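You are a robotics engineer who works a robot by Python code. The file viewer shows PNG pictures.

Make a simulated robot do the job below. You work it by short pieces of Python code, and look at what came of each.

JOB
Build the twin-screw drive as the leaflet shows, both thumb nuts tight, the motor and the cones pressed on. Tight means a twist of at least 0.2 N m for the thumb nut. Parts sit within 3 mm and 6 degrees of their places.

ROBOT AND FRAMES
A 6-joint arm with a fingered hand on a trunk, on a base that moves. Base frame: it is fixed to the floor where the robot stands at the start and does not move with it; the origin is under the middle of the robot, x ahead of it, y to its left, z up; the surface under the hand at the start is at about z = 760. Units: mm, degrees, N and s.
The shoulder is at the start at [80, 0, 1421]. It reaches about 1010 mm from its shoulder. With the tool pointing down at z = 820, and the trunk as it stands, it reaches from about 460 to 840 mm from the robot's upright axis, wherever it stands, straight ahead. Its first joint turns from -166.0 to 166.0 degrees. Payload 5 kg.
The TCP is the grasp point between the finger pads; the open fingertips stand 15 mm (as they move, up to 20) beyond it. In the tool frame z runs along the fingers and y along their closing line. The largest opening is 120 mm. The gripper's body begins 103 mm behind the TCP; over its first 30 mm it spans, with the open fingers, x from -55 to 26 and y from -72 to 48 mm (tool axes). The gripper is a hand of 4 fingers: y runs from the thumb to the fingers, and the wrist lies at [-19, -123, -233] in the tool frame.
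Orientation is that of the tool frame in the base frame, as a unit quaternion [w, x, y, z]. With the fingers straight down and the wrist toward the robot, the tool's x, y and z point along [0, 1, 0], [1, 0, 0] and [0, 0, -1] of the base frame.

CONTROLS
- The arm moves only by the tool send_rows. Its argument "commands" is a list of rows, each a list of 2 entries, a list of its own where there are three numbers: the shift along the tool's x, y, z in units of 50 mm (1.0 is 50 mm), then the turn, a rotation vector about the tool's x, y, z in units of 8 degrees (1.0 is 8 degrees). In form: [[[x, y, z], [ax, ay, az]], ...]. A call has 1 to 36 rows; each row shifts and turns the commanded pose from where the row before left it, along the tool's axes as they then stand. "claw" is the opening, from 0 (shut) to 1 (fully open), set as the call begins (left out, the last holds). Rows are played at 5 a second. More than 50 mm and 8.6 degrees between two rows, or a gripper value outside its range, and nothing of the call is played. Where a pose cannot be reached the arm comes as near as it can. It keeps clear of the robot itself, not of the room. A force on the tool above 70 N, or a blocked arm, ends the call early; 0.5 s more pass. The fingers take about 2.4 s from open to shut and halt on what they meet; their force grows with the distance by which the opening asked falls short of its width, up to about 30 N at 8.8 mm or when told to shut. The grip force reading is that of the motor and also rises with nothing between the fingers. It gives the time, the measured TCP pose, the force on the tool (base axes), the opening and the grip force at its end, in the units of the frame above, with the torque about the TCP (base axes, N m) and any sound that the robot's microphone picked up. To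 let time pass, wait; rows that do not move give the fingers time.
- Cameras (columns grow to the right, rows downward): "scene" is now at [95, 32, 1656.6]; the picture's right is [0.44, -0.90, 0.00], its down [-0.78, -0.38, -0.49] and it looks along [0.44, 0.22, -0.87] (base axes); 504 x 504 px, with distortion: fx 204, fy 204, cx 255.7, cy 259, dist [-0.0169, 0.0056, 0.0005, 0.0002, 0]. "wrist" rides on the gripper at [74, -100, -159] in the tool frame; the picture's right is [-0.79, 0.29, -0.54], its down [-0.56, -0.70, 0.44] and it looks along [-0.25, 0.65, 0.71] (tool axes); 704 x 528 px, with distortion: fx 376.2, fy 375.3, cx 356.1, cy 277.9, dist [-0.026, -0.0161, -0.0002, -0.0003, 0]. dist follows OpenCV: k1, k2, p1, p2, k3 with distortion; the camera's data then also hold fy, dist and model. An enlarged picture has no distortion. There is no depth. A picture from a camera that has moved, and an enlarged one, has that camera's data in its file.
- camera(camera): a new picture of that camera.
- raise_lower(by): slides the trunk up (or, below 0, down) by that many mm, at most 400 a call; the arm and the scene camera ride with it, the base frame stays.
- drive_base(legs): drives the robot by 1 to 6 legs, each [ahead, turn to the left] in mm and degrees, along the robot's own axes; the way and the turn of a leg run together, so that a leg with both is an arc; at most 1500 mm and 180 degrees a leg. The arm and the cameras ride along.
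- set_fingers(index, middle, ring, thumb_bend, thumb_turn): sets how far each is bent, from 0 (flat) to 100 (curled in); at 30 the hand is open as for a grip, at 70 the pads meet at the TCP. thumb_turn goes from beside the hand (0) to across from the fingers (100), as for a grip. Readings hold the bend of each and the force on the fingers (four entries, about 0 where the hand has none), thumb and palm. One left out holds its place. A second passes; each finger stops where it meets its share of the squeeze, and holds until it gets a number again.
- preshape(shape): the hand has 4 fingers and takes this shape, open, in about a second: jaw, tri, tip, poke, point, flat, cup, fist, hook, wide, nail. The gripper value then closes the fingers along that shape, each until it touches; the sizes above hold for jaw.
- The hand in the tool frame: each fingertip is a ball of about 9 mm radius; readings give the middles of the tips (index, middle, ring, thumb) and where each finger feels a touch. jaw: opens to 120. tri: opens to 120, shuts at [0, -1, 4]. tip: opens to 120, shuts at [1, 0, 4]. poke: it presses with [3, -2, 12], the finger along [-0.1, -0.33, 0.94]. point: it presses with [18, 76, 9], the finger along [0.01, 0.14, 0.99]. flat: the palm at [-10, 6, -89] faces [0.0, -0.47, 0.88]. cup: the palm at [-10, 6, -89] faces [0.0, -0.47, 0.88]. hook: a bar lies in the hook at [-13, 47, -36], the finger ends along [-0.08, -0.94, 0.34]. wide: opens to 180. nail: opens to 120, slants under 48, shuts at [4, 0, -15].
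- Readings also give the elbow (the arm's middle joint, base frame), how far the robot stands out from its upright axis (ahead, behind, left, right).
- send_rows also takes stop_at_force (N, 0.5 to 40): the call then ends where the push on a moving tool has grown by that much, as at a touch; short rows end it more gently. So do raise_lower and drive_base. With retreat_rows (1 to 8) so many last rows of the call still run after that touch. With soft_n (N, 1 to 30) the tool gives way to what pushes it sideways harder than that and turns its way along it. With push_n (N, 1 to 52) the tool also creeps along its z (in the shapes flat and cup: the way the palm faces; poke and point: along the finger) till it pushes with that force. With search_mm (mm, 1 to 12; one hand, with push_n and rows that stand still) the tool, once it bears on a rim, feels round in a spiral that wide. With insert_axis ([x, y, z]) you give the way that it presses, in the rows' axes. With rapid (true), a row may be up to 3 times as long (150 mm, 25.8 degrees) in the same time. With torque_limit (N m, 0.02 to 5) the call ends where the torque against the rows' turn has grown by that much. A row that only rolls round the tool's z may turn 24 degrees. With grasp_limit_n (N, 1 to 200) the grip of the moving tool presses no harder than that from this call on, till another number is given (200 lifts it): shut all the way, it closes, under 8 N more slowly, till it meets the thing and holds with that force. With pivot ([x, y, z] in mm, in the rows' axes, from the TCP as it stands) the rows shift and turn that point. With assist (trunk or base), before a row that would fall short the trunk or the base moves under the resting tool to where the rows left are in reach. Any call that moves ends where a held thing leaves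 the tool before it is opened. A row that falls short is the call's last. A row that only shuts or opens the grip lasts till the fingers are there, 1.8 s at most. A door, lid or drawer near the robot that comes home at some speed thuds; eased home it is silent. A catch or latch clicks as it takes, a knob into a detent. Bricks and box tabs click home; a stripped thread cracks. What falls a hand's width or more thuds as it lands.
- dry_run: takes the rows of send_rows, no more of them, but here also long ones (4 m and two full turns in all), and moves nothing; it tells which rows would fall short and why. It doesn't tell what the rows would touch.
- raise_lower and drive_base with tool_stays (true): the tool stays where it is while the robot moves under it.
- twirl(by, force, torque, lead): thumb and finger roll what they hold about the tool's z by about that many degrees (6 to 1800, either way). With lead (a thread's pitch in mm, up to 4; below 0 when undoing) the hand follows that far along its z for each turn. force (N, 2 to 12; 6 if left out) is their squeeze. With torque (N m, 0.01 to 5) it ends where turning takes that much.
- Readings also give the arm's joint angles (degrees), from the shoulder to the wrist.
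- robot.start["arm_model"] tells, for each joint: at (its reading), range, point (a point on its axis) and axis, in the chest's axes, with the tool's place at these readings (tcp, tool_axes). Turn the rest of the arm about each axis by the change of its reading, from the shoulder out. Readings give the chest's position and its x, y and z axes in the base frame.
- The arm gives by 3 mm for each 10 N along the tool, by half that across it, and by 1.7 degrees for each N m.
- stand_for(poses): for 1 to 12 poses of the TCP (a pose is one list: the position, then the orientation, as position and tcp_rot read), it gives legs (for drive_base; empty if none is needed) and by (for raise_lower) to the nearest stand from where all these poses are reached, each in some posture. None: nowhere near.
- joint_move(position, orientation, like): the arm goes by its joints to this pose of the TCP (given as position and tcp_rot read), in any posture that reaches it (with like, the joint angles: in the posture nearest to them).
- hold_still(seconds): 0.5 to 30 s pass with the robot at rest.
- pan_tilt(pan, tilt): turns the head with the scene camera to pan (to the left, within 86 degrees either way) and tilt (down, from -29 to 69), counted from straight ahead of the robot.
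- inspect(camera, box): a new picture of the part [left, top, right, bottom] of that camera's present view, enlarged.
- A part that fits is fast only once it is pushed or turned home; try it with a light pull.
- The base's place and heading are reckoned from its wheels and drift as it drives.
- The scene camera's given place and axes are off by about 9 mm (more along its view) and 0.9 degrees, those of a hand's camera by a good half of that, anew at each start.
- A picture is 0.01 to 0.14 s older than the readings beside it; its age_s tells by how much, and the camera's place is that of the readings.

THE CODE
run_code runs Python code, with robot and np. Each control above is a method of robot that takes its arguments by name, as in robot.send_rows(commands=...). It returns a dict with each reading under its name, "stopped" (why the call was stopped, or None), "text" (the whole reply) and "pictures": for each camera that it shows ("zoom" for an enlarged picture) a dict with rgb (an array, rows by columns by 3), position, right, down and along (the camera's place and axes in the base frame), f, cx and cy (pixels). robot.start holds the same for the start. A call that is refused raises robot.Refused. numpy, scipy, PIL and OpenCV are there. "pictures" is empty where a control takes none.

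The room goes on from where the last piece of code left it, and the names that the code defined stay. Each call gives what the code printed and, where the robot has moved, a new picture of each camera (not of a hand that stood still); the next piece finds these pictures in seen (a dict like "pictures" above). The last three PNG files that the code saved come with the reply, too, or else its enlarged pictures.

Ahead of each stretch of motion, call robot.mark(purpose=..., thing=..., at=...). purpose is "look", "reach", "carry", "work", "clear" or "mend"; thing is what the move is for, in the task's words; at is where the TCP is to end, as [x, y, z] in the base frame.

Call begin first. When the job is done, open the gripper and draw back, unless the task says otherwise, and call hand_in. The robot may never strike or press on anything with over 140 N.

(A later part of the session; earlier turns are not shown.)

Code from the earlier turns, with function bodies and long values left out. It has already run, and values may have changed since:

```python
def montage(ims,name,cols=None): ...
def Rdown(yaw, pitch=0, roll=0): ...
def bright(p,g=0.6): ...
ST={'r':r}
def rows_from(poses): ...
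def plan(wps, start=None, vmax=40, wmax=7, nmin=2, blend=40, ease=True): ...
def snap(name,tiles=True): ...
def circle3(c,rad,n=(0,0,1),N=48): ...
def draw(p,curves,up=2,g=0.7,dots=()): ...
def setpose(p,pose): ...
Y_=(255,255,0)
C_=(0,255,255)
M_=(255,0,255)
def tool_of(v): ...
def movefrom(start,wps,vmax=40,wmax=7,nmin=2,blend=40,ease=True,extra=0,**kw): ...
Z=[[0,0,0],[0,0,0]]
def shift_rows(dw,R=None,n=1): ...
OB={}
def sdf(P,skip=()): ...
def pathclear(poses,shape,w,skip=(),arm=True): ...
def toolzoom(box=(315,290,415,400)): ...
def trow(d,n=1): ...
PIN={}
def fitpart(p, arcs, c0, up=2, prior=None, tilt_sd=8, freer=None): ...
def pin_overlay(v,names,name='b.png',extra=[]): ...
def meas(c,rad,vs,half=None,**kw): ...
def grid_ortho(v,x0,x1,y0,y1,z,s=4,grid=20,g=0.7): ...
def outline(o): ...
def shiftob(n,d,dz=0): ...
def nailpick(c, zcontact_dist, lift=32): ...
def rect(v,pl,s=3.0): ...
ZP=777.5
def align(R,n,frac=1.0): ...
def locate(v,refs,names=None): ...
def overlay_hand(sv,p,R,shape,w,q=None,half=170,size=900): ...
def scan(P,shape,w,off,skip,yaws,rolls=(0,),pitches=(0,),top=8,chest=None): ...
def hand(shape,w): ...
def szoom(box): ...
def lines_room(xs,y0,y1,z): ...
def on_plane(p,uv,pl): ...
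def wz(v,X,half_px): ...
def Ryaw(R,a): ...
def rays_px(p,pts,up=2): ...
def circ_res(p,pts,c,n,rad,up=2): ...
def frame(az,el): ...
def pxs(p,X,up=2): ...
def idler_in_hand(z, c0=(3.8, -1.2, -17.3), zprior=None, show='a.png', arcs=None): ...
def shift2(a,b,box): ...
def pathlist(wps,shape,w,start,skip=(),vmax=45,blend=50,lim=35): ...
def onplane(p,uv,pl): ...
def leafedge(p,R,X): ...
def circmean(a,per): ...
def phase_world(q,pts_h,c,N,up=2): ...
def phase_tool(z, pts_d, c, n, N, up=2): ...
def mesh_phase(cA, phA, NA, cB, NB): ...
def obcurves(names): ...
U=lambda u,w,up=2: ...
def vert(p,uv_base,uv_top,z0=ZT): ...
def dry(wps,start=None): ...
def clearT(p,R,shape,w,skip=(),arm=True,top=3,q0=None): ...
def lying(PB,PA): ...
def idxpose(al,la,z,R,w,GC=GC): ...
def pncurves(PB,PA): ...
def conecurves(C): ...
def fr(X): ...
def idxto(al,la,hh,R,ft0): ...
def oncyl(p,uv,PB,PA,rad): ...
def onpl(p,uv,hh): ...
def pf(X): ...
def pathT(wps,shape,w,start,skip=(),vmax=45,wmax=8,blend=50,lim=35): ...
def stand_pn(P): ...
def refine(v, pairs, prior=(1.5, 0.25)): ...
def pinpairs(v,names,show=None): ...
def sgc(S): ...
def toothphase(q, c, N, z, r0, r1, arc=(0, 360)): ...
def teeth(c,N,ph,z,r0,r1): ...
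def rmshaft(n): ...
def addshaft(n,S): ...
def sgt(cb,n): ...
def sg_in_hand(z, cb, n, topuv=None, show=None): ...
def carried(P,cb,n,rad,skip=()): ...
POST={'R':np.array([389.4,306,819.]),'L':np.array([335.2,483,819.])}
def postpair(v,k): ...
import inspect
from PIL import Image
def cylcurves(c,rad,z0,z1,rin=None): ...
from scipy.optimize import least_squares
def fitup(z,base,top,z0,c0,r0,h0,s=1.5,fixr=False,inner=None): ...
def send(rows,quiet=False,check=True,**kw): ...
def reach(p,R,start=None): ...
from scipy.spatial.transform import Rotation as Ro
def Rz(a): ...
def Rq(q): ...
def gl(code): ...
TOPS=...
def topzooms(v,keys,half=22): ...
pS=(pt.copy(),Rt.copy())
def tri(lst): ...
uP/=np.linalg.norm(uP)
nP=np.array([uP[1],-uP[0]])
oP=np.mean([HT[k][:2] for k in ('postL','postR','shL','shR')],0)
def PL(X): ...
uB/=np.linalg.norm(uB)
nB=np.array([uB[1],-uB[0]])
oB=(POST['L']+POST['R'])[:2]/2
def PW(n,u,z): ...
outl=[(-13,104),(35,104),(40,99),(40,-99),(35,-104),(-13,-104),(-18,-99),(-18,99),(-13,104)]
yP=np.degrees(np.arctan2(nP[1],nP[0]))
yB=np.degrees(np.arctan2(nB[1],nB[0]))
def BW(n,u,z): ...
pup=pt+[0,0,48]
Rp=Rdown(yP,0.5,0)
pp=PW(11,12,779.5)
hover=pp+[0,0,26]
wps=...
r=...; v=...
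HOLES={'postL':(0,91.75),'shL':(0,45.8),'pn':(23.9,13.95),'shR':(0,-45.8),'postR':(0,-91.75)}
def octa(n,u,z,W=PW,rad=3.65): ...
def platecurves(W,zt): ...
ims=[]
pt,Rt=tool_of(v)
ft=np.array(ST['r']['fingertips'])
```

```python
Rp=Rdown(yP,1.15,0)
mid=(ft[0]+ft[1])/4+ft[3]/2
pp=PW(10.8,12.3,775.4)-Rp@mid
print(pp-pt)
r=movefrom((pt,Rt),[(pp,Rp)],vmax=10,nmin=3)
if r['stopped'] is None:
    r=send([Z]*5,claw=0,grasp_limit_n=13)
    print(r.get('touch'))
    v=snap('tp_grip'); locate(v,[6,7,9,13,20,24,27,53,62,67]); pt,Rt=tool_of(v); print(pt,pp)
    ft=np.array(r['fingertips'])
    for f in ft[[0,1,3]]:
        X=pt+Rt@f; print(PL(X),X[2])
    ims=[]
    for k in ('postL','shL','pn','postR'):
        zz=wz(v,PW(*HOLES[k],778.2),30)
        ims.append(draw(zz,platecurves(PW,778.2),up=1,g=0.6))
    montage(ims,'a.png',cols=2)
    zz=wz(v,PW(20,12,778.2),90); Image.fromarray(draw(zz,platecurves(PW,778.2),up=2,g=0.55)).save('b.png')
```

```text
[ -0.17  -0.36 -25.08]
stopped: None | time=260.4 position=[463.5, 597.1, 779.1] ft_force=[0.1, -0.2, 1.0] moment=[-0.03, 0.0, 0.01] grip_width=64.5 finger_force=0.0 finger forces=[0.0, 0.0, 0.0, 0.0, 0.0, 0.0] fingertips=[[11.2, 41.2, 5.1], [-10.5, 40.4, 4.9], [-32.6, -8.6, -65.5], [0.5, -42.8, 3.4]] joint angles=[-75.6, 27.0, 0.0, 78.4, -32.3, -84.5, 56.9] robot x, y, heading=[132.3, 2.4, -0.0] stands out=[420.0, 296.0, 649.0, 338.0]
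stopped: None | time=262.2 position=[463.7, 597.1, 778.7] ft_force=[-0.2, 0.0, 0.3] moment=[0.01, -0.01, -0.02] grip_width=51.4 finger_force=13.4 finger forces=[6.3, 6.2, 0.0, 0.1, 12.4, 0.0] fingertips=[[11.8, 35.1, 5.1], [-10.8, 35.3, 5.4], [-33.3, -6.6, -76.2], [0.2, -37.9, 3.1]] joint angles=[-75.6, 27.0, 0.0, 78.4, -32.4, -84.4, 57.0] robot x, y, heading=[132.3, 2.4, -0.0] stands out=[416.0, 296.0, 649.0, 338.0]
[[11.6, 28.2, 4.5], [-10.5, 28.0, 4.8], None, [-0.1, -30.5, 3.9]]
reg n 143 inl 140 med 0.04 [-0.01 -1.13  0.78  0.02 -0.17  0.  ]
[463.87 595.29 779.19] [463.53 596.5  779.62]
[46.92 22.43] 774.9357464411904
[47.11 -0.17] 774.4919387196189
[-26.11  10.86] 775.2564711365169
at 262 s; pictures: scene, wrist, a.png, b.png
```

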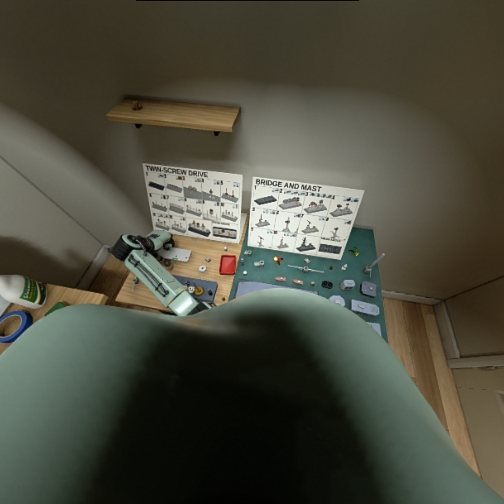

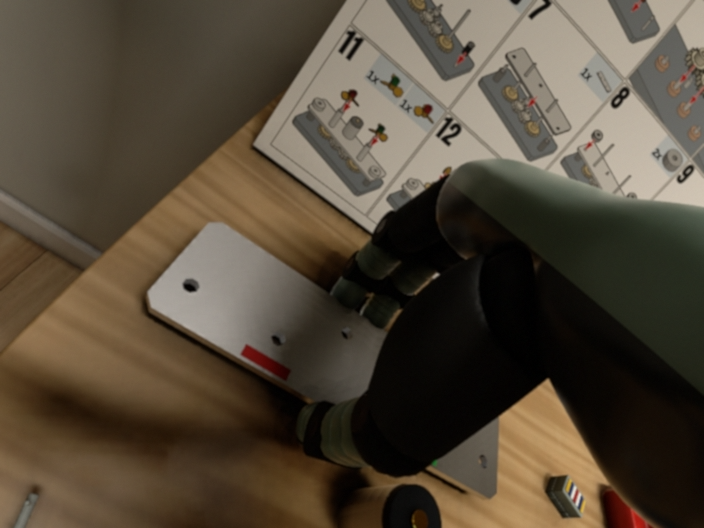

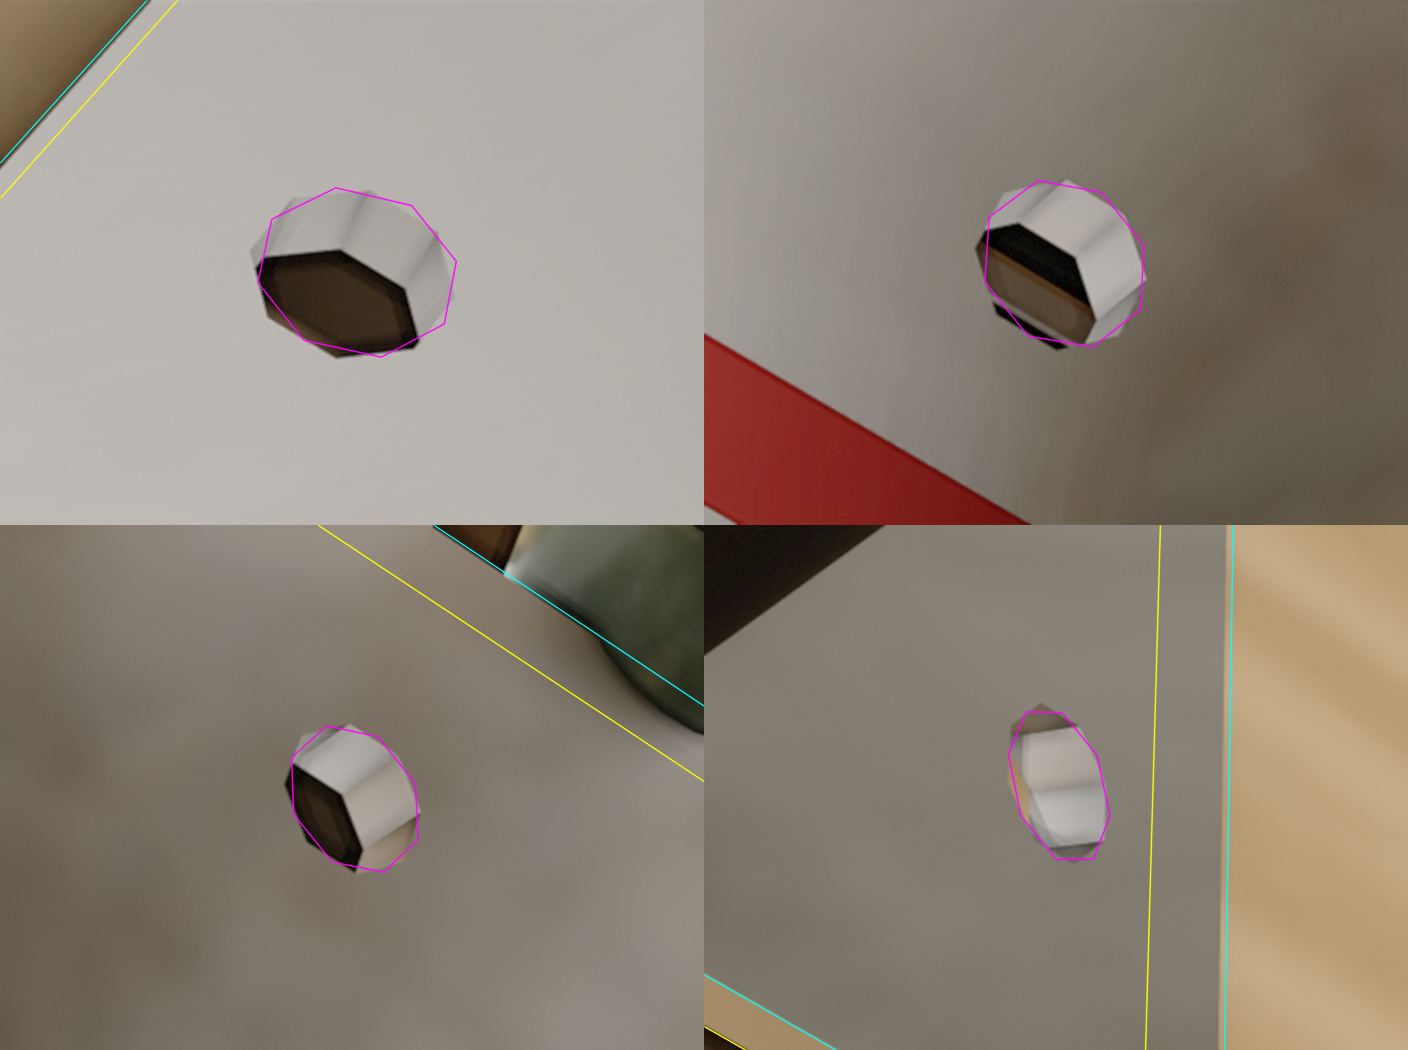

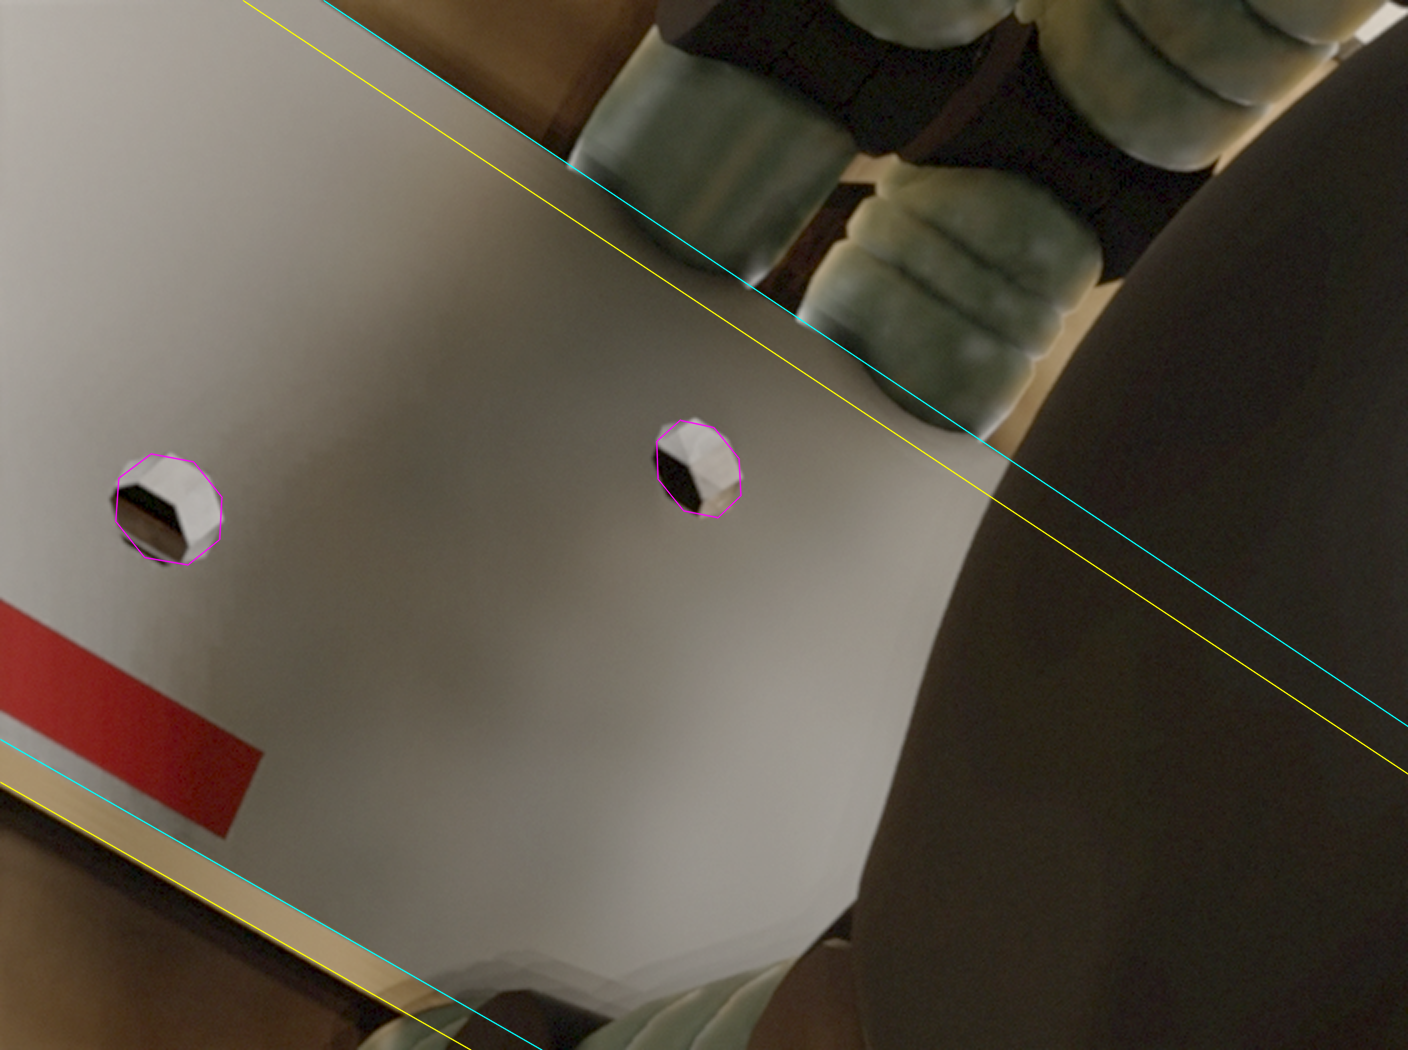

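```python
from scipy.ndimage import map_coordinates as mapc, gaussian_filter as gfl
# plate coords: (n,u,z) top face z=0
def psegs():
    S=[]
    for (a,b) in zip(outl[:-1],outl[1:]): S.append((np.r_[a,0.],np.r_[b,0.],'o'))
    S.append((np.array([-18,-99,-5.]),np.array([-18,99,-5.]),'b'))
    for k,(n,u) in HOLES.items():
        rad=3.77 if k!='pn' else 3.6
        P=[np.array([n+rad*np.cos(t),u+rad*np.sin(t),0]) for t in np.radians(np.arange(22.5,383,45))]
        for a,b in zip(P[:-1],P[1:]): S.append((a,b,k))
    return S
PSEG=psegs()
def psamples():
    X=[];D=[];K=[]
    for a,b,k in PSEG:
        L=np.linalg.norm(b-a); n=max(2,int(L/(2.0 if k in 'ob' else 0.8)))
        for t in (np.arange(n)+0.5)/n:
            if k not in ('o','b') : t=0.15+0.7*t
            X.append(a+t*(b-a)); D.append((b-a)/L); K.append(k)
    return np.array(X),np.array(D),np.array(K)
PX,PD,PK=psamples()
def pj(p,X):
    q=X-np.array(p['position']); zz=q@np.array(p['along'])
    return np.c_[p['cx']+p['f']*(q@np.array(p['right']))/zz,p['cy']+p['f']*(q@np.array(p['down']))/zz],zz
def fitplate(zs,R0,t0,rngs=(1.6,0.8,0.45,0.3),verbose=True,prior=(3,3)):
    R,t=R0.copy(),t0.copy()
    ims=[gfl(np.sqrt(z['rgb'].astype(float)),(1.2,1.2,0)) for z in zs]
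    for rng in rngs:
        M=[]
        for z,im in zip(zs,ims):
            W=PX@R.T+t; uv,dep=pj(z,W); uv2,_=pj(z,W+0.1*PD@R.T)
            tn=uv2-uv; tn/=np.linalg.norm(tn,axis=1)[:,None]; nn=np.c_[-tn[:,1],tn[:,0]]
            sc=z['f']/dep; H,Wd=im.shape[:2]
            for i in range(len(PX)):
                wpx=rng*sc[i]
                if not(wpx+3<uv[i,0]<Wd-wpx-4 and wpx+3<uv[i,1]<H-wpx-4): continue
                s=np.arange(-int(wpx)-1,int(wpx)+2.); Q=uv[i]+s[:,None]*nn[i]
                pr=np.stack([mapc(im[...,c],[Q[:,1],Q[:,0]],order=1) for c in range(3)],1)
                g=np.linalg.norm(pr[2:]-pr[:-2],axis=1); j=int(np.argmax(g))
                if j==0 or j==len(g)-1 or g[j]<0.22: continue
                o=0.5*(g[j-1]-g[j+1])/(g[j-1]-2*g[j]+g[j+1]-1e-9)
                M.append((z,i,uv[i]+(s[1+j]+o)*nn[i],nn[i],sc[i]))
        groups={}
        for m in M: groups.setdefault(id(m[0]),[]).append(m)
        G=[(g[0][0],np.array([m[1] for m in g]),np.array([m[2] for m in g]),np.array([m[3] for m in g]),np.array([m[4] for m in g])) for g in groups.values()]
        def fun(x):
            Rx=Ro.from_rotvec(np.radians(x[:3])).as_matrix()@R; tx=t+x[3:]
            out=[np.sum((pj(z,PX[i]@Rx.T+tx)[0]-q)*n_,1)/s_ for z,i,q,n_,s_ in G]
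            return np.r_[np.concatenate(out),0.05*x[:3]/prior[0],0.05*x[3:]/prior[1]]
        o=least_squares(fun,np.zeros(6),loss='cauchy',f_scale=max(0.05,rng/6))
        R=Ro.from_rotvec(np.radians(o.x[:3])).as_matrix()@R; t=t+o.x[3:]
    res=o.fun[:-6]; ks=np.concatenate([PK[g[1]] for g in G])
    if verbose: print('plate fit n',len(res),'med',np.median(abs(res)).round(3),{k:(int((ks==k).sum()),float(np.median(abs(res[ks==k])).round(2))) for k in set(ks)},'d rot',np.degrees(Ro.from_matrix(R@R0.T).as_rotvec()).round(2),'d t',(t-t0).round(2))
    return R,t
Rw=np.c_[np.r_[nP,0],np.r_[uP,0],[0,0,1.]]; tw=np.r_[oP,778.2]
Rh0=Rt.T@Rw; th0=Rt.T@(tw-pt)
PBOX=[(140,215,260,335),(225,290,345,410),(300,270,400,370),(430,410,520,505)]
def platezooms(): return [toolzoom(b) for b in PBOX]
def pdraw(zs,R,t,name='a.png'):
    W=lambda n,u,z: R@np.array([n,u,z])+t
    cs=[(np.array([W(*a),W(*b)]),C_ if k=='o' else Y_ if k=='b' else M_) for a,b,k in PSEG]
    montage([draw(z,cs,up=1,g=0.6) for z in zs],name,cols=2)
zs=platezooms(); Rh1,th1=fitplate(zs,Rh0,th0)
robot.mark(purpose='carry',thing='top plate',at=[float(x) for x in BW(11,11,809)])
r=send(shift_rows([0,0,3],Rt,1)+shift_rows([0,0,21],Rt,3))
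print(r.get('touch'))
zs=platezooms(); Rh,th=fitplate(zs,Rh1,th1); pdraw(zs,Rh,th)
```

```text
plate fit n 317 med 0.03 {np.str_('shR'): (2, 0.08), np.str_('b'): (61, 0.04), np.str_('shL'): (25, 0.13), np.str_('postR'): (14, 0.1), np.str_('postL'): (11, 0.04), np.str_('o'): (170, 0.02), np.str_('pn'): (34, 0.06)} d rot [ 0.03  0.24 -0.2 ] d t [-0.11  0.01  0.16]
stopped: None | time=263.4 position=[464.5, 596.8, 802.7] ft_force=[0.4, 0.2, -1.9] moment=[0.02, 0.01, -0.01] grip_width=51.3 finger_force=12.8 finger forces=[6.4, 5.8, 0.1, 0.0, 12.2, 0.1] fingertips=[[11.8, 35.1, 5.1], [-10.8, 35.3, 5.4], [-32.6, -4.8, -78.5], [0.2, -37.9, 3.1]] joint angles=[-75.6, 27.6, 0.0, 81.5, -32.1, -87.6, 55.0] robot x, y, heading=[132.3, 2.4, -0.0] stands out=[416.0, 296.0, 649.0, 338.0]
[[10.8, 27.9, 4.9], [-11.3, 28.3, 4.9], None, [0.3, -29.7, 4.3]]
plate fit n 308 med 0.034 {np.str_('shR'): (1, 0.11), np.str_('b'): (59, 0.04), np.str_('shL'): (32, 0.09), np.str_('postR'): (21, 0.04), np.str_('postL'): (13, 0.09), np.str_('o'): (147, 0.02), np.str_('pn'): (35, 0.06)} d rot [0.33 2.03 0.09] d t [-0.02  0.07  0.63]
at 263 s; pictures: scene, wrist, a.png
```

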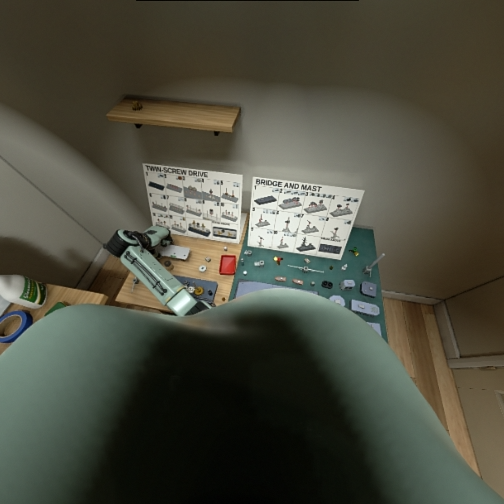

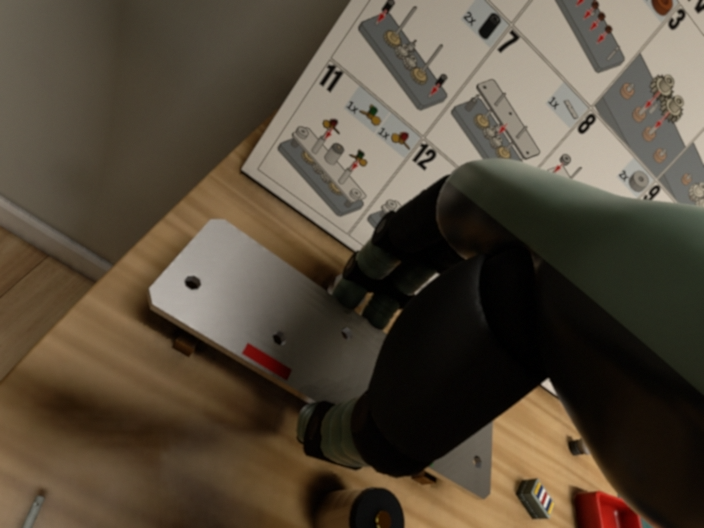

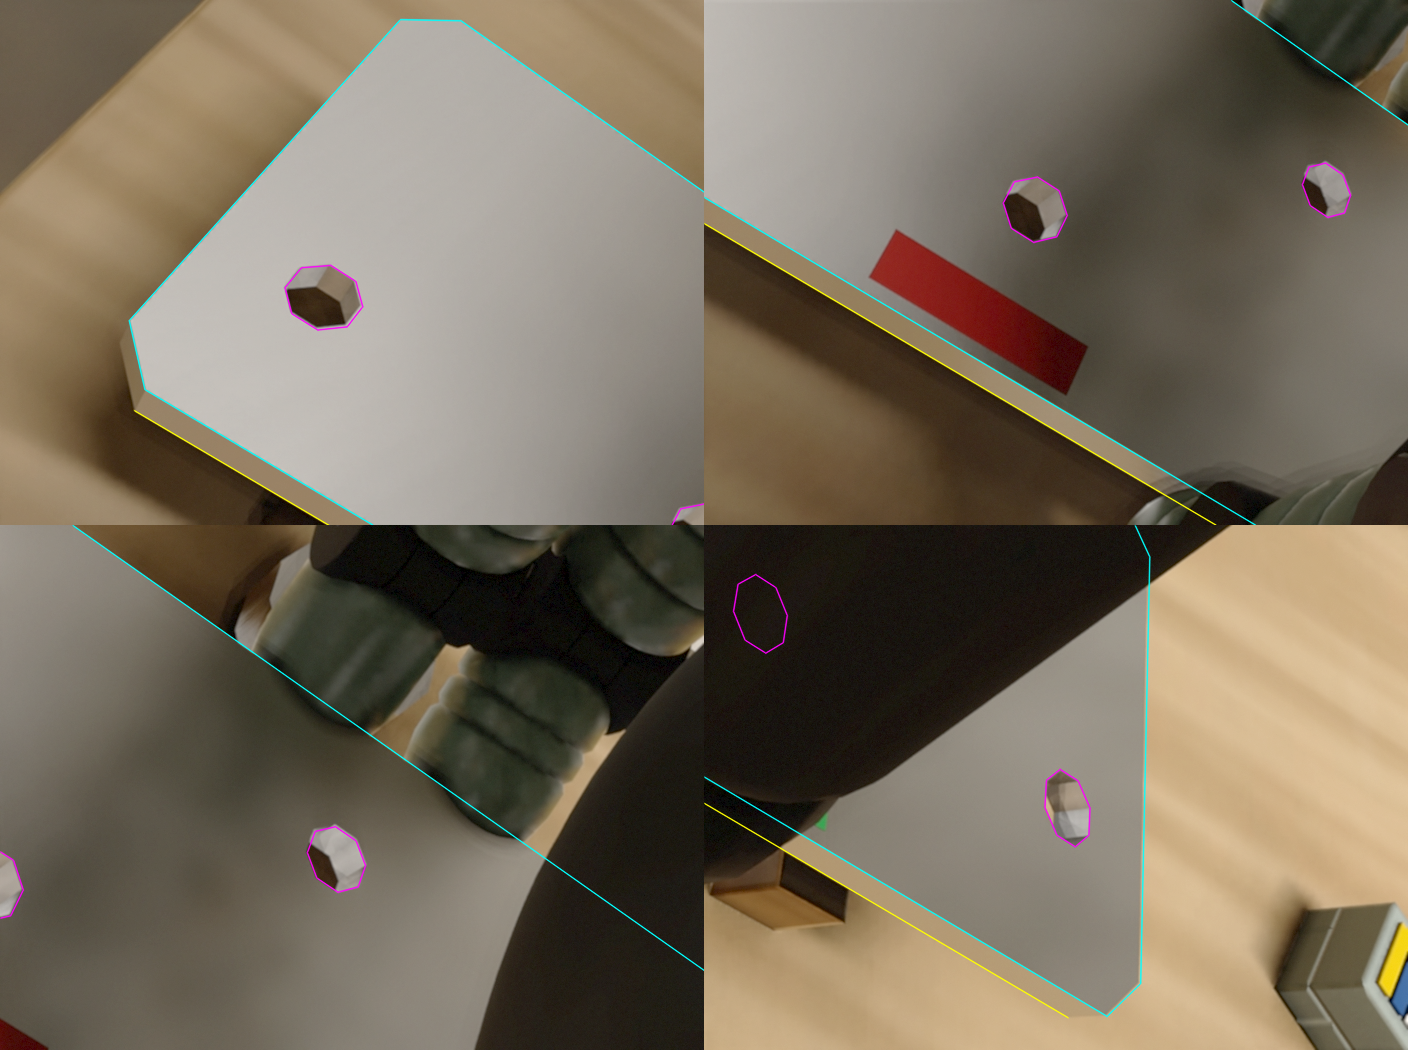

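```python
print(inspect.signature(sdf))
Rb=np.c_[np.r_[nB,0],np.r_[uB,0],[0,0,1.]]
oS=(TOPS['shL'][:2]+TOPS['shR'][:2])/2; print(oS,oB)
def tool_for(ztop,Rh,th,o=None):
    R=Rb@Rh.T; return np.r_[oS if o is None else o,ztop]-R@th,R
pq,Rpl=tool_for(876.2+5+7,Rh,th); print(pq)
OB.pop('top',None)
OB['blk1']=('b',PW(11,70,0)[:2],yP,29,8,773.3,760.7); OB['blk2']=('b',PW(11,-70,0)[:2],yP,29,8,773.3,760.7)
GRID=np.array([[n,u,-5.] for n in np.linspace(-18,40,13) for u in np.linspace(-104,104,43)])
def plateclear(p,R,skip=()):
    W=(GRID@Rh.T+th)@R.T+p
    out=[]
    for k,o in OB.items():
        if k in skip: continue
        try: out.append((round(float(np.min(sdf(o,W))),1),k))
        except Exception: out.append((round(float(np.min(sdf(W,o))),1),k))
    return sorted(out)[:2]
st=(pt+[0,0,24],Rt)
wps=[(np.array([462,590,860.]),Rt),(np.array([440,545,906.]),Rpl),(np.r_[pq[:2]+[4,10],906],Rpl),(pq,Rpl)]
poses=pathT(wps,'tip',54,st,lim=25,blend=30,vmax=35)
for p,R in poses: print(p.round(0),plateclear(p,R))
```

```text
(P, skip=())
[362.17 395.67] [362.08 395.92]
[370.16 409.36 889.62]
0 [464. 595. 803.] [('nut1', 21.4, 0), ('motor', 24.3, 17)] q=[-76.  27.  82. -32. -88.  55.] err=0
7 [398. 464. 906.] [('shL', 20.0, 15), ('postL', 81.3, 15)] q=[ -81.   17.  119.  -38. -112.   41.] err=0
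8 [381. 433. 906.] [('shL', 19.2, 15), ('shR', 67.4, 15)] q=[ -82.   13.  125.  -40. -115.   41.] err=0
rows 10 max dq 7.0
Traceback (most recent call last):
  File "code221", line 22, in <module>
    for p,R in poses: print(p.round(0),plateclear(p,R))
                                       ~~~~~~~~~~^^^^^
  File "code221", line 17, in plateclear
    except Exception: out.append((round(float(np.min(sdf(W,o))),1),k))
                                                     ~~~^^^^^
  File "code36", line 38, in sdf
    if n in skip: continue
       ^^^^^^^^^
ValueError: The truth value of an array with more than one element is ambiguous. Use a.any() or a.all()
at 263 s; pictures: none, as the robot has not moved
```

```python
def plateclear(p,R,skip=()):
    W=(GRID@Rh.T+th)@R.T+p
    D=sdf(W,skip)
    return sorted((round(float(np.min(x)),1),k) for k,x in D.items())[:2]
cl=[plateclear(p,R) for p,R in poses]
for (p,R),c_ in zip(poses,cl): print(p.round(0),c_)
if min(c_[0][0] for c_ in cl[:-1])>11:
    r=movefrom(st,wps,vmax=35,wmax=8,blend=30)
    zs=platezooms(); Rh2,th2=fitplate(zs,Rh,th,rngs=(3,1.6,0.8,0.45,0.3)); pdraw(zs,Rh2,th2)
    v=snap('tp_over'); locate(v,[6,7,9,13,20,24,27,55,56,65]); pt,Rt=tool_of(v); print(pt,pq)
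    Image.fromarray(bright(v['w'],0.7)).resize((1408,1056),Image.LANCZOS).save('w.png')
```

```text
[464. 595. 803.] [(18.6, 'motor'), (19.8, 'blk2')]
[463. 594. 817.] [(19.6, 'motor'), (33.7, 'blk2')]
[462. 591. 844.] [(38.8, 'motor'), (61.2, 'blk2')]
[455. 577. 873.] [(65.2, 'motor'), (91.2, 'blk2')]
[444. 553. 895.] [(87.9, 'motor'), (92.1, 'shL')]
[430. 526. 906.] [(73.7, 'shL'), (81.6, 'shR')]
[414. 495. 906.] [(51.2, 'shL'), (52.3, 'shR')]
[398. 464. 906.] [(31.5, 'shL'), (31.5, 'shR')]
[381. 433. 906.] [(23.4, 'shL'), (23.4, 'shR')]
[373. 415. 899.] [(16.7, 'shL'), (16.7, 'shR')]
[370. 409. 890.] [(7.0, 'shL'), (7.0, 'shR')]
stopped: None | time=265.9 position=[370.0, 411.5, 889.9] ft_force=[-0.1, -0.1, -0.5] moment=[0.02, 0.03, -0.03] grip_width=51.3 finger_force=13.0 finger forces=[6.4, 5.8, 0.0, 0.1, 12.2, 0.0] fingertips=[[11.8, 35.1, 5.1], [-10.8, 35.3, 5.4], [-32.6, -4.8, -78.5], [0.2, -37.9, 3.1]] joint angles=[-83.8, 8.5, 0.0, 127.0, -40.0, -114.0, 42.8] robot x, y, heading=[132.3, 2.4, -0.0] stands out=[320.0, 296.0, 469.0, 338.0]
plate fit n 323 med 0.041 {np.str_('shR'): (4, 0.12), np.str_('b'): (60, 0.05), np.str_('shL'): (35, 0.04), np.str_('postR'): (9, 0.08), np.str_('postL'): (20, 0.04), np.str_('o'): (163, 0.02), np.str_('pn'): (32, 0.06)} d rot [0.03 0.95 0.01] d t [0.1  0.08 0.53]
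reg n 352 inl 348 med 0.03 [-0.7  -0.74 -1.12  0.26  0.1   0.06]
[369.21 409.88 889.02] [370.16 409.36 889.62]
at 266 s; pictures: scene, wrist, a.png, w.png
```

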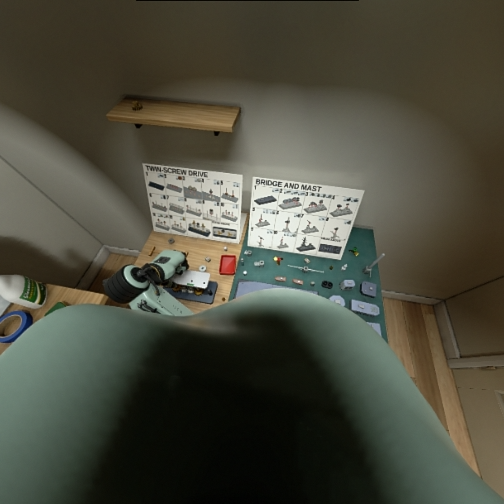

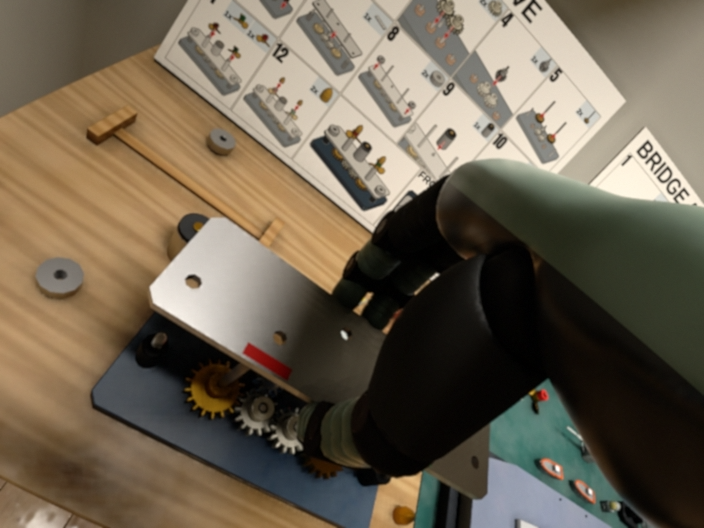

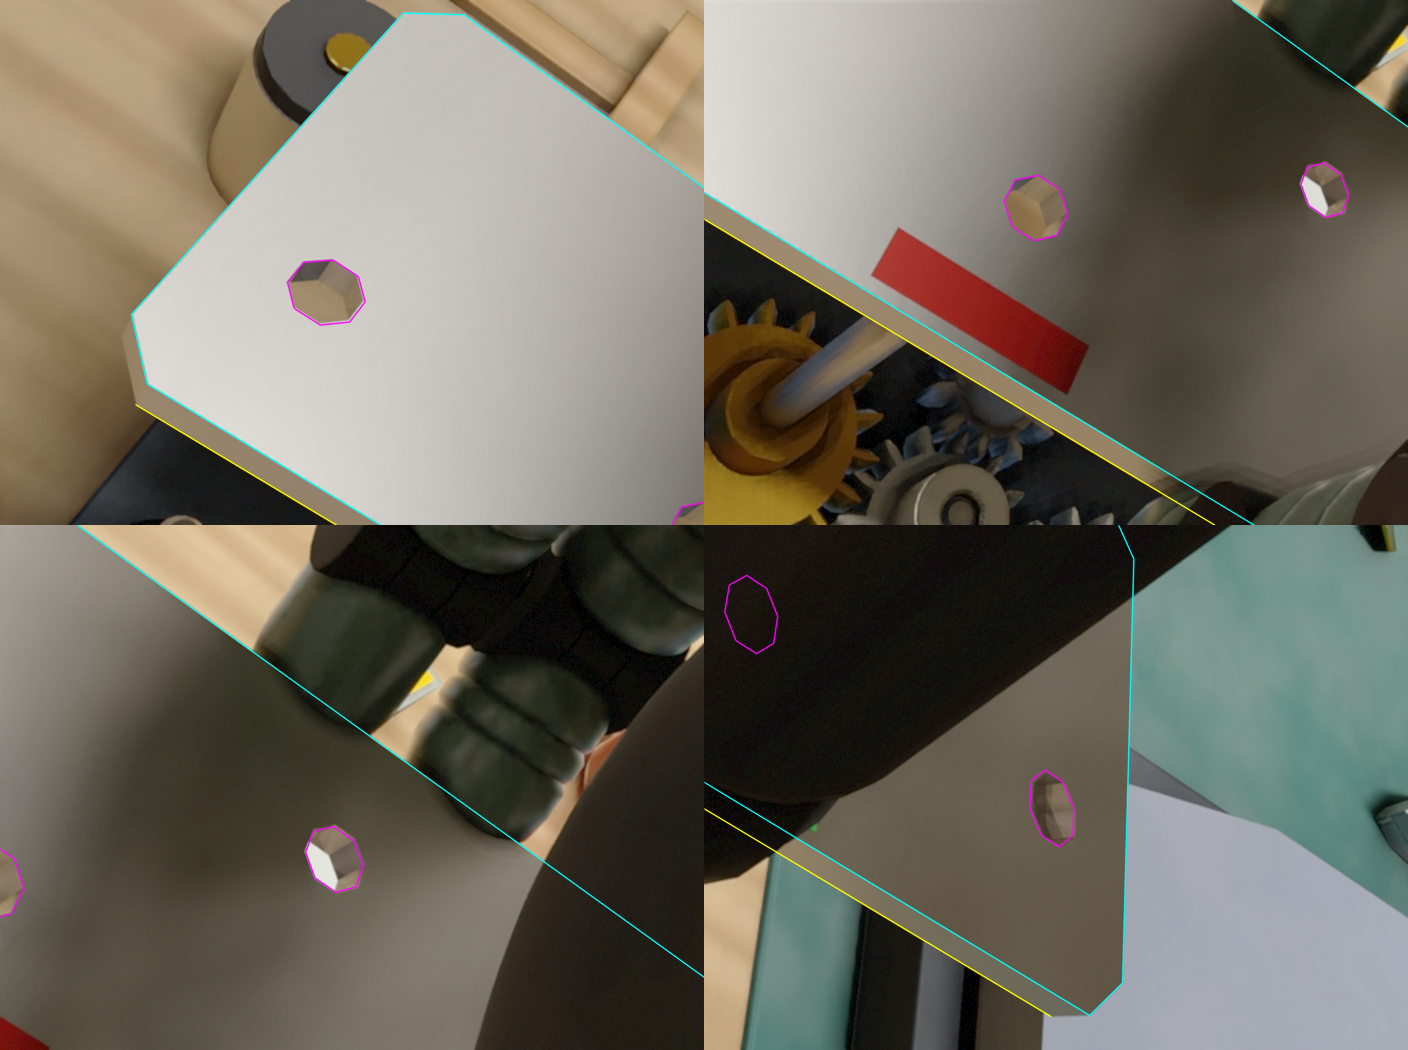

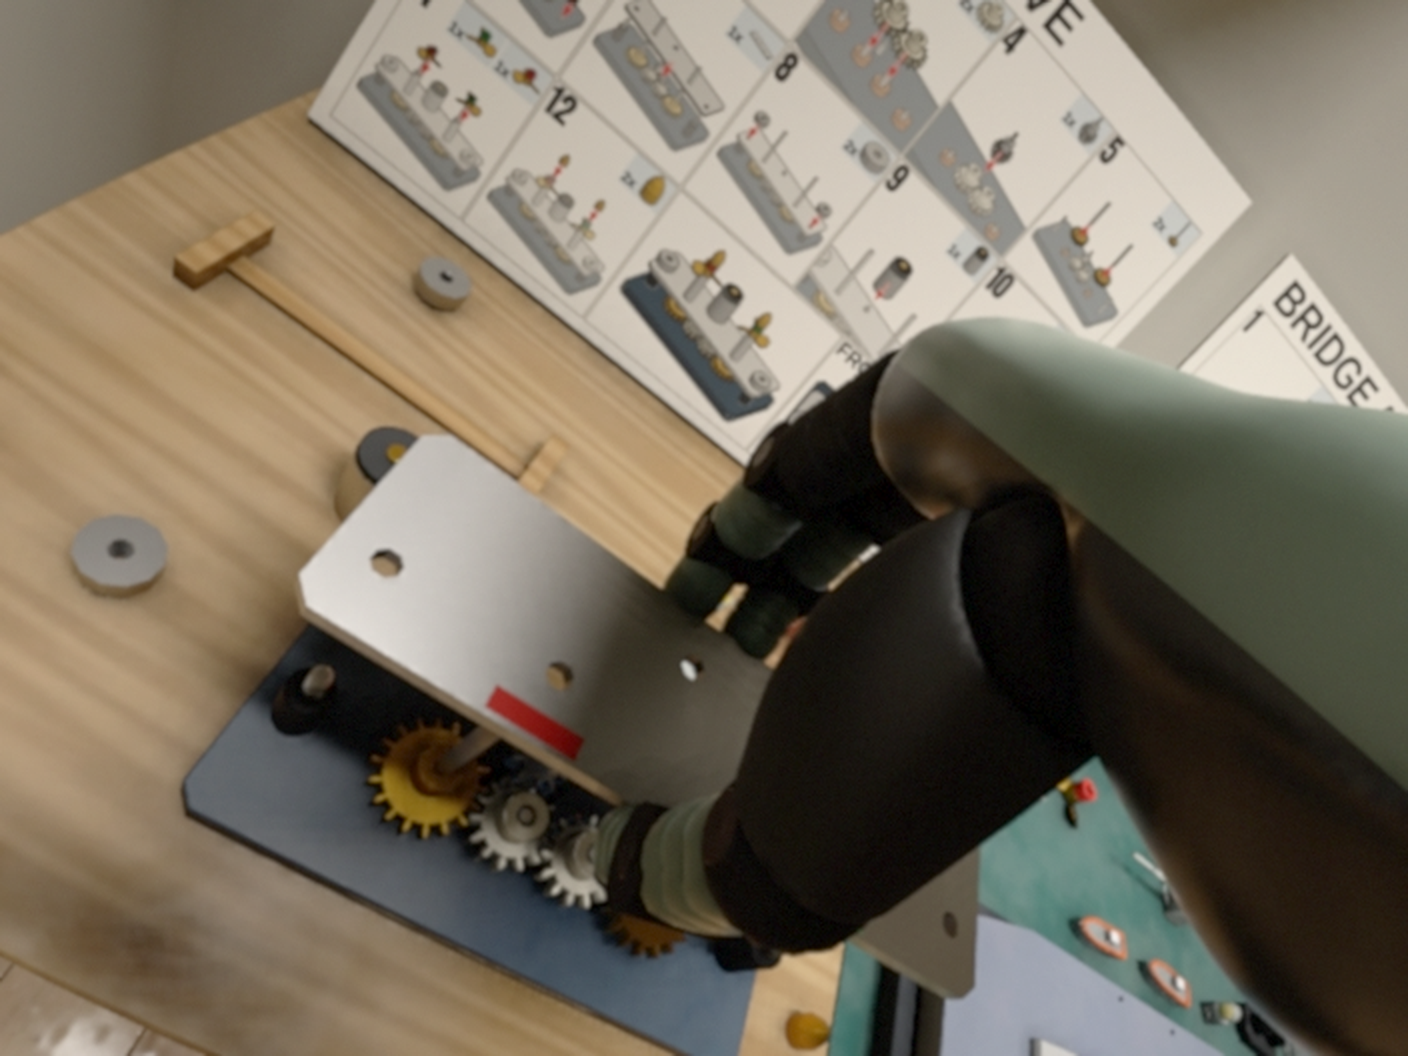

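```python
def basecurves():
    cs=[(circle3(POST['L'],1.9),M_),(circle3(np.r_[POST['L'][:2],ZP+24.6],7.4),C_),(circle3(POST['R'],1.9),M_),(circle3(np.r_[POST['R'][:2],ZP+24.6],7.4),C_)]
    for k in ('idlL','idlR'): cs+= [(circle3(PIN[k],2),M_),(circle3(np.r_[PIN[k][:2],801.3],7),C_)]
    for k in ('shL','shR'):
        cs+=[(circle3(np.r_[TOPS[k][:2],zz_],3),Y_) for zz_ in (801.2,820,840,860,875)]+[(circle3(TOPS[k],1.7),M_)]
    cs+=[(circle3(TOPS['pn'],1.2),M_)]
    return cs
ims=[draw(wz(v,X,26),basecurves(),up=1,g=0.5) for X in (POST['L']-[0,0,5],np.r_[TOPS['shL'][:2],815],PIN['idlL'],POST['R']-[0,0,12])]
montage(ims,'a.png',cols=2)
Rh,th=Rh2,th2
def holeerr(pt,Rt,Rh,th):
    for k,(n,u) in HOLES.items():
        X=pt+Rt@(Rh@np.array([n,u,-5.])+th); e=X-TOPS[k]
        print(k,'n %.2f u %.2f z %.2f'%(e[:2]@nB,e[:2]@uB,e[2]))
    print('tilt n,u deg',np.degrees((Rt@Rh)[2,:2]).round(2))
holeerr(pt,Rt,Rh,th)
z=robot.inspect(camera='scene',box=[178,262,228,308])['pictures']['zoom']
Image.fromarray(z['rgb']).resize((1200,int(1200*z['rgb'].shape[0]/z['rgb'].shape[1])),Image.LANCZOS).save('b.png')
```

```text
postL n -0.50 u 0.85 z 65.18
shL n -0.60 u 0.87 z 6.55
pn n -0.56 u 0.59 z 68.96
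shR n -0.73 u 1.05 z 5.10
postR n -0.78 u 0.46 z 62.55
tilt n,u deg [0.27 0.91]
at 266 s; pictures: a.png, b.png
```

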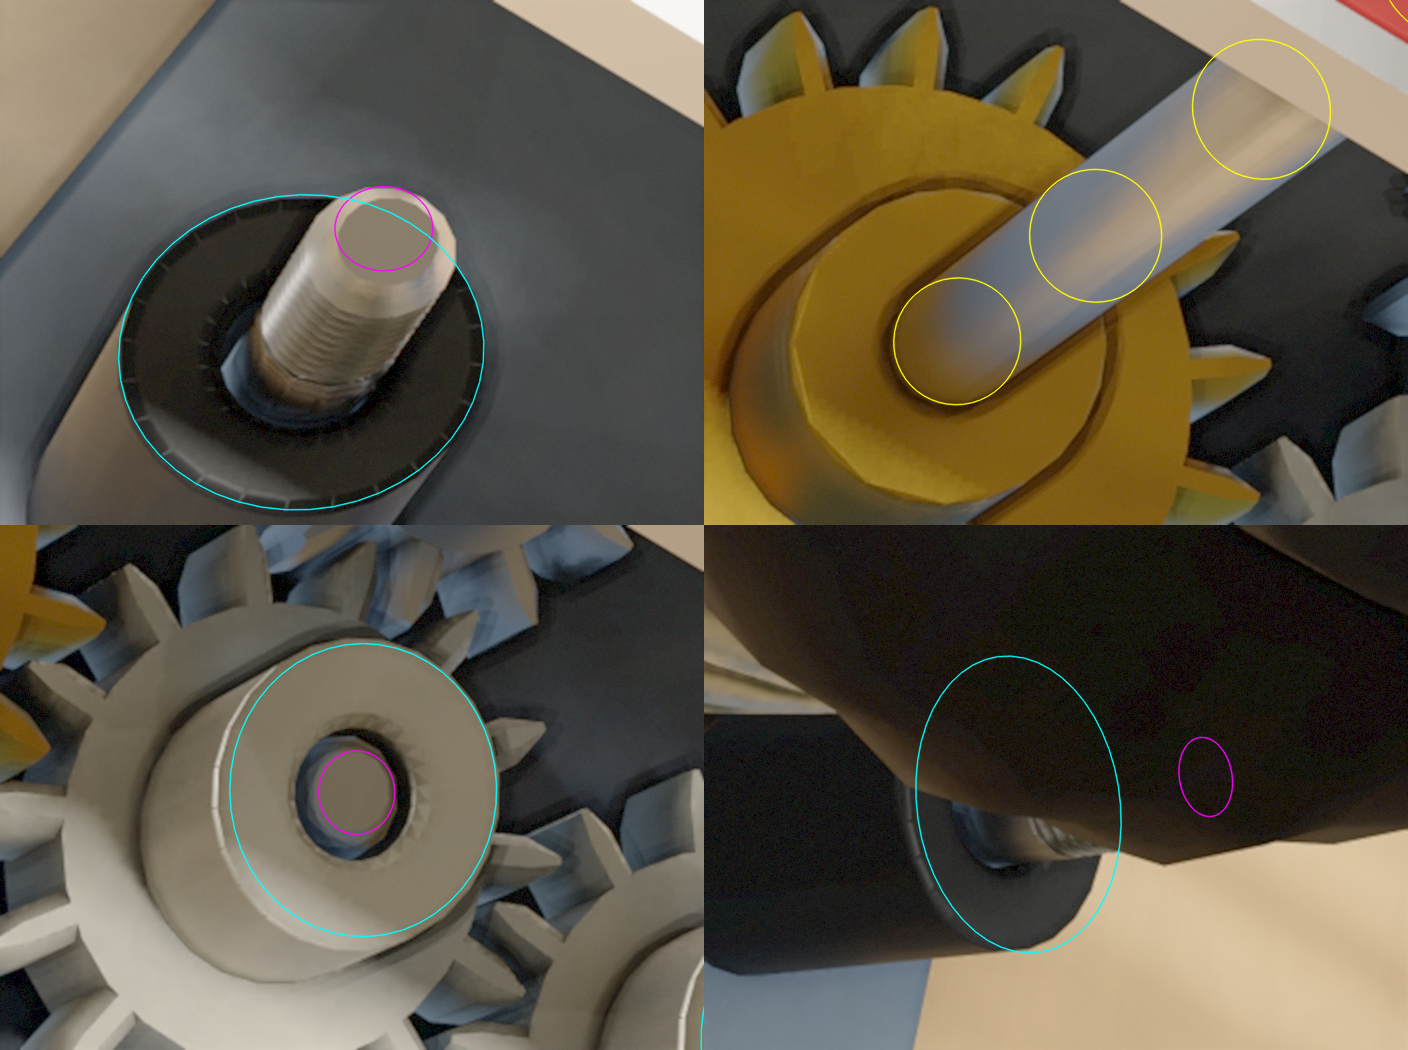

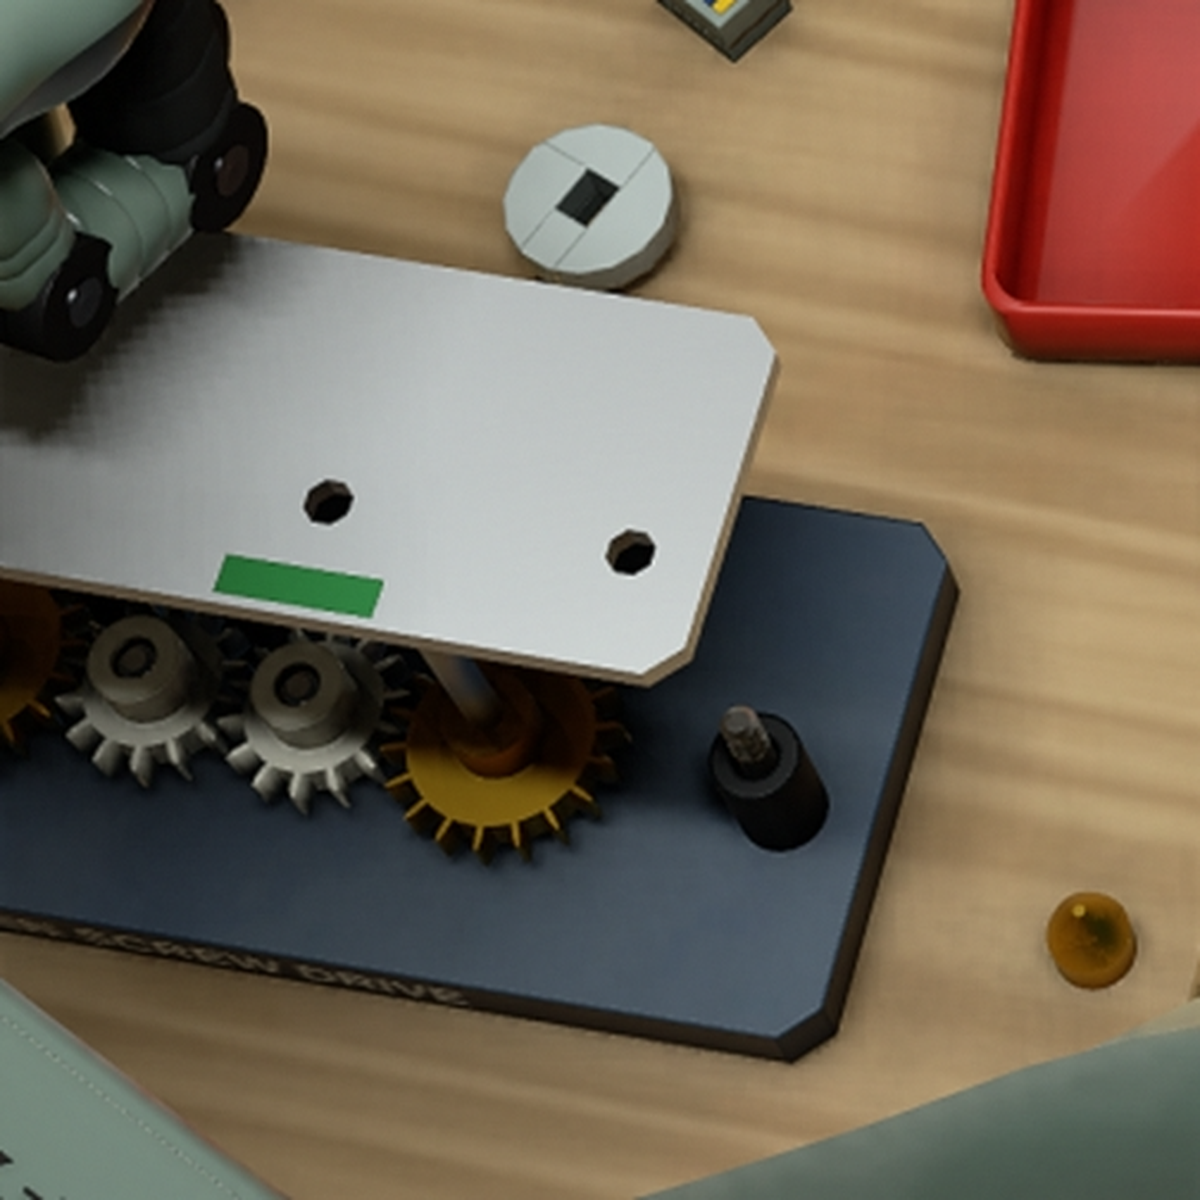

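```python
def tool_for(ztop,Rh,th,o=None,pre=0):
    Rtg=Rb@Ro.from_euler('x',-pre,degrees=True).as_matrix()
    R=Rtg@Rh.T; return np.r_[oS if o is None else o,ztop]-R@th,R
p1,R1=tool_for(876.2+5+3.2,Rh,th,pre=0.4)
holeerr(p1,R1,Rh,th)
rows=rows_from(plan([(p1,R1)],start=(pt,Rt),vmax=40,wmax=7,nmin=2))+shift_rows([0,0,-13],R1,6)
print(len(rows))
r=send(rows,stop_at_force=3)
zs=platezooms(); Rh,th=fitplate(zs,Rh,th,rngs=(3,1.6,0.8,0.45,0.3)); pdraw(zs,Rh,th)
v=snap('tp_on'); locate(v,[6,7,9,13,20,24,27,55,56,65,69]); pt,Rt=tool_of(v); holeerr(pt,Rt,Rh,th)
z=robot.inspect(camera='scene',box=[178,262,228,308])['pictures']['zoom']
Image.fromarray(z['rgb']).resize((1200,int(1200*z['rgb'].shape[0]/z['rgb'].shape[1])),Image.LANCZOS).save('b.png')
```

```text
postL n 0.00 u -0.14 z 60.46
shL n -0.02 u -0.12 z 2.88
pn n 0.08 u -0.36 z 65.90
shR n 0.02 u 0.05 z 3.52
postR n 0.04 u -0.54 z 62.02
tilt n,u deg [-0.  -0.4]
8
stopped: None | time=267.8 position=[371.6, 409.8, 872.7] ft_force=[0.6, -0.1, -1.4] moment=[0.01, 0.03, -0.01] grip_width=51.6 finger_force=13.0 finger forces=[5.7, 6.7, 0.0, 0.0, 12.5, 0.1] fingertips=[[11.5, 35.0, 4.5], [-11.0, 34.7, 4.9], [-32.6, -4.8, -78.5], [0.2, -37.9, 3.1]] joint angles=[-83.6, 7.6, 0.0, 125.1, -39.7, -112.5, 43.1] robot x, y, heading=[132.3, 2.4, -0.0] stands out=[322.0, 296.0, 472.0, 338.0]
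plate fit n 310 med 0.032 {np.str_('shR'): (4, 0.09), np.str_('b'): (61, 0.04), np.str_('shL'): (24, 0.12), np.str_('postR'): (10, 0.07), np.str_('postL'): (14, 0.04), np.str_('o'): (168, 0.02), np.str_('pn'): (29, 0.06)} d rot [-0.27 -1.08  0.16] d t [ 0.04 -0.29 -0.48]
reg n 394 inl 389 med 0.02 [-0.43 -1.7  -0.02  0.22 -0.    0.12]
postL n 0.20 u -1.19 z 46.11
shL n 0.35 u -1.15 z -10.38
pn n 0.56 u -1.28 z 53.48
shR n 0.73 u -0.93 z -7.56
postR n 0.93 u -1.51 z 52.03
tilt n,u deg [ 0.2  -1.76]
at 268 s; pictures: scene, wrist, a.png, b.png
```

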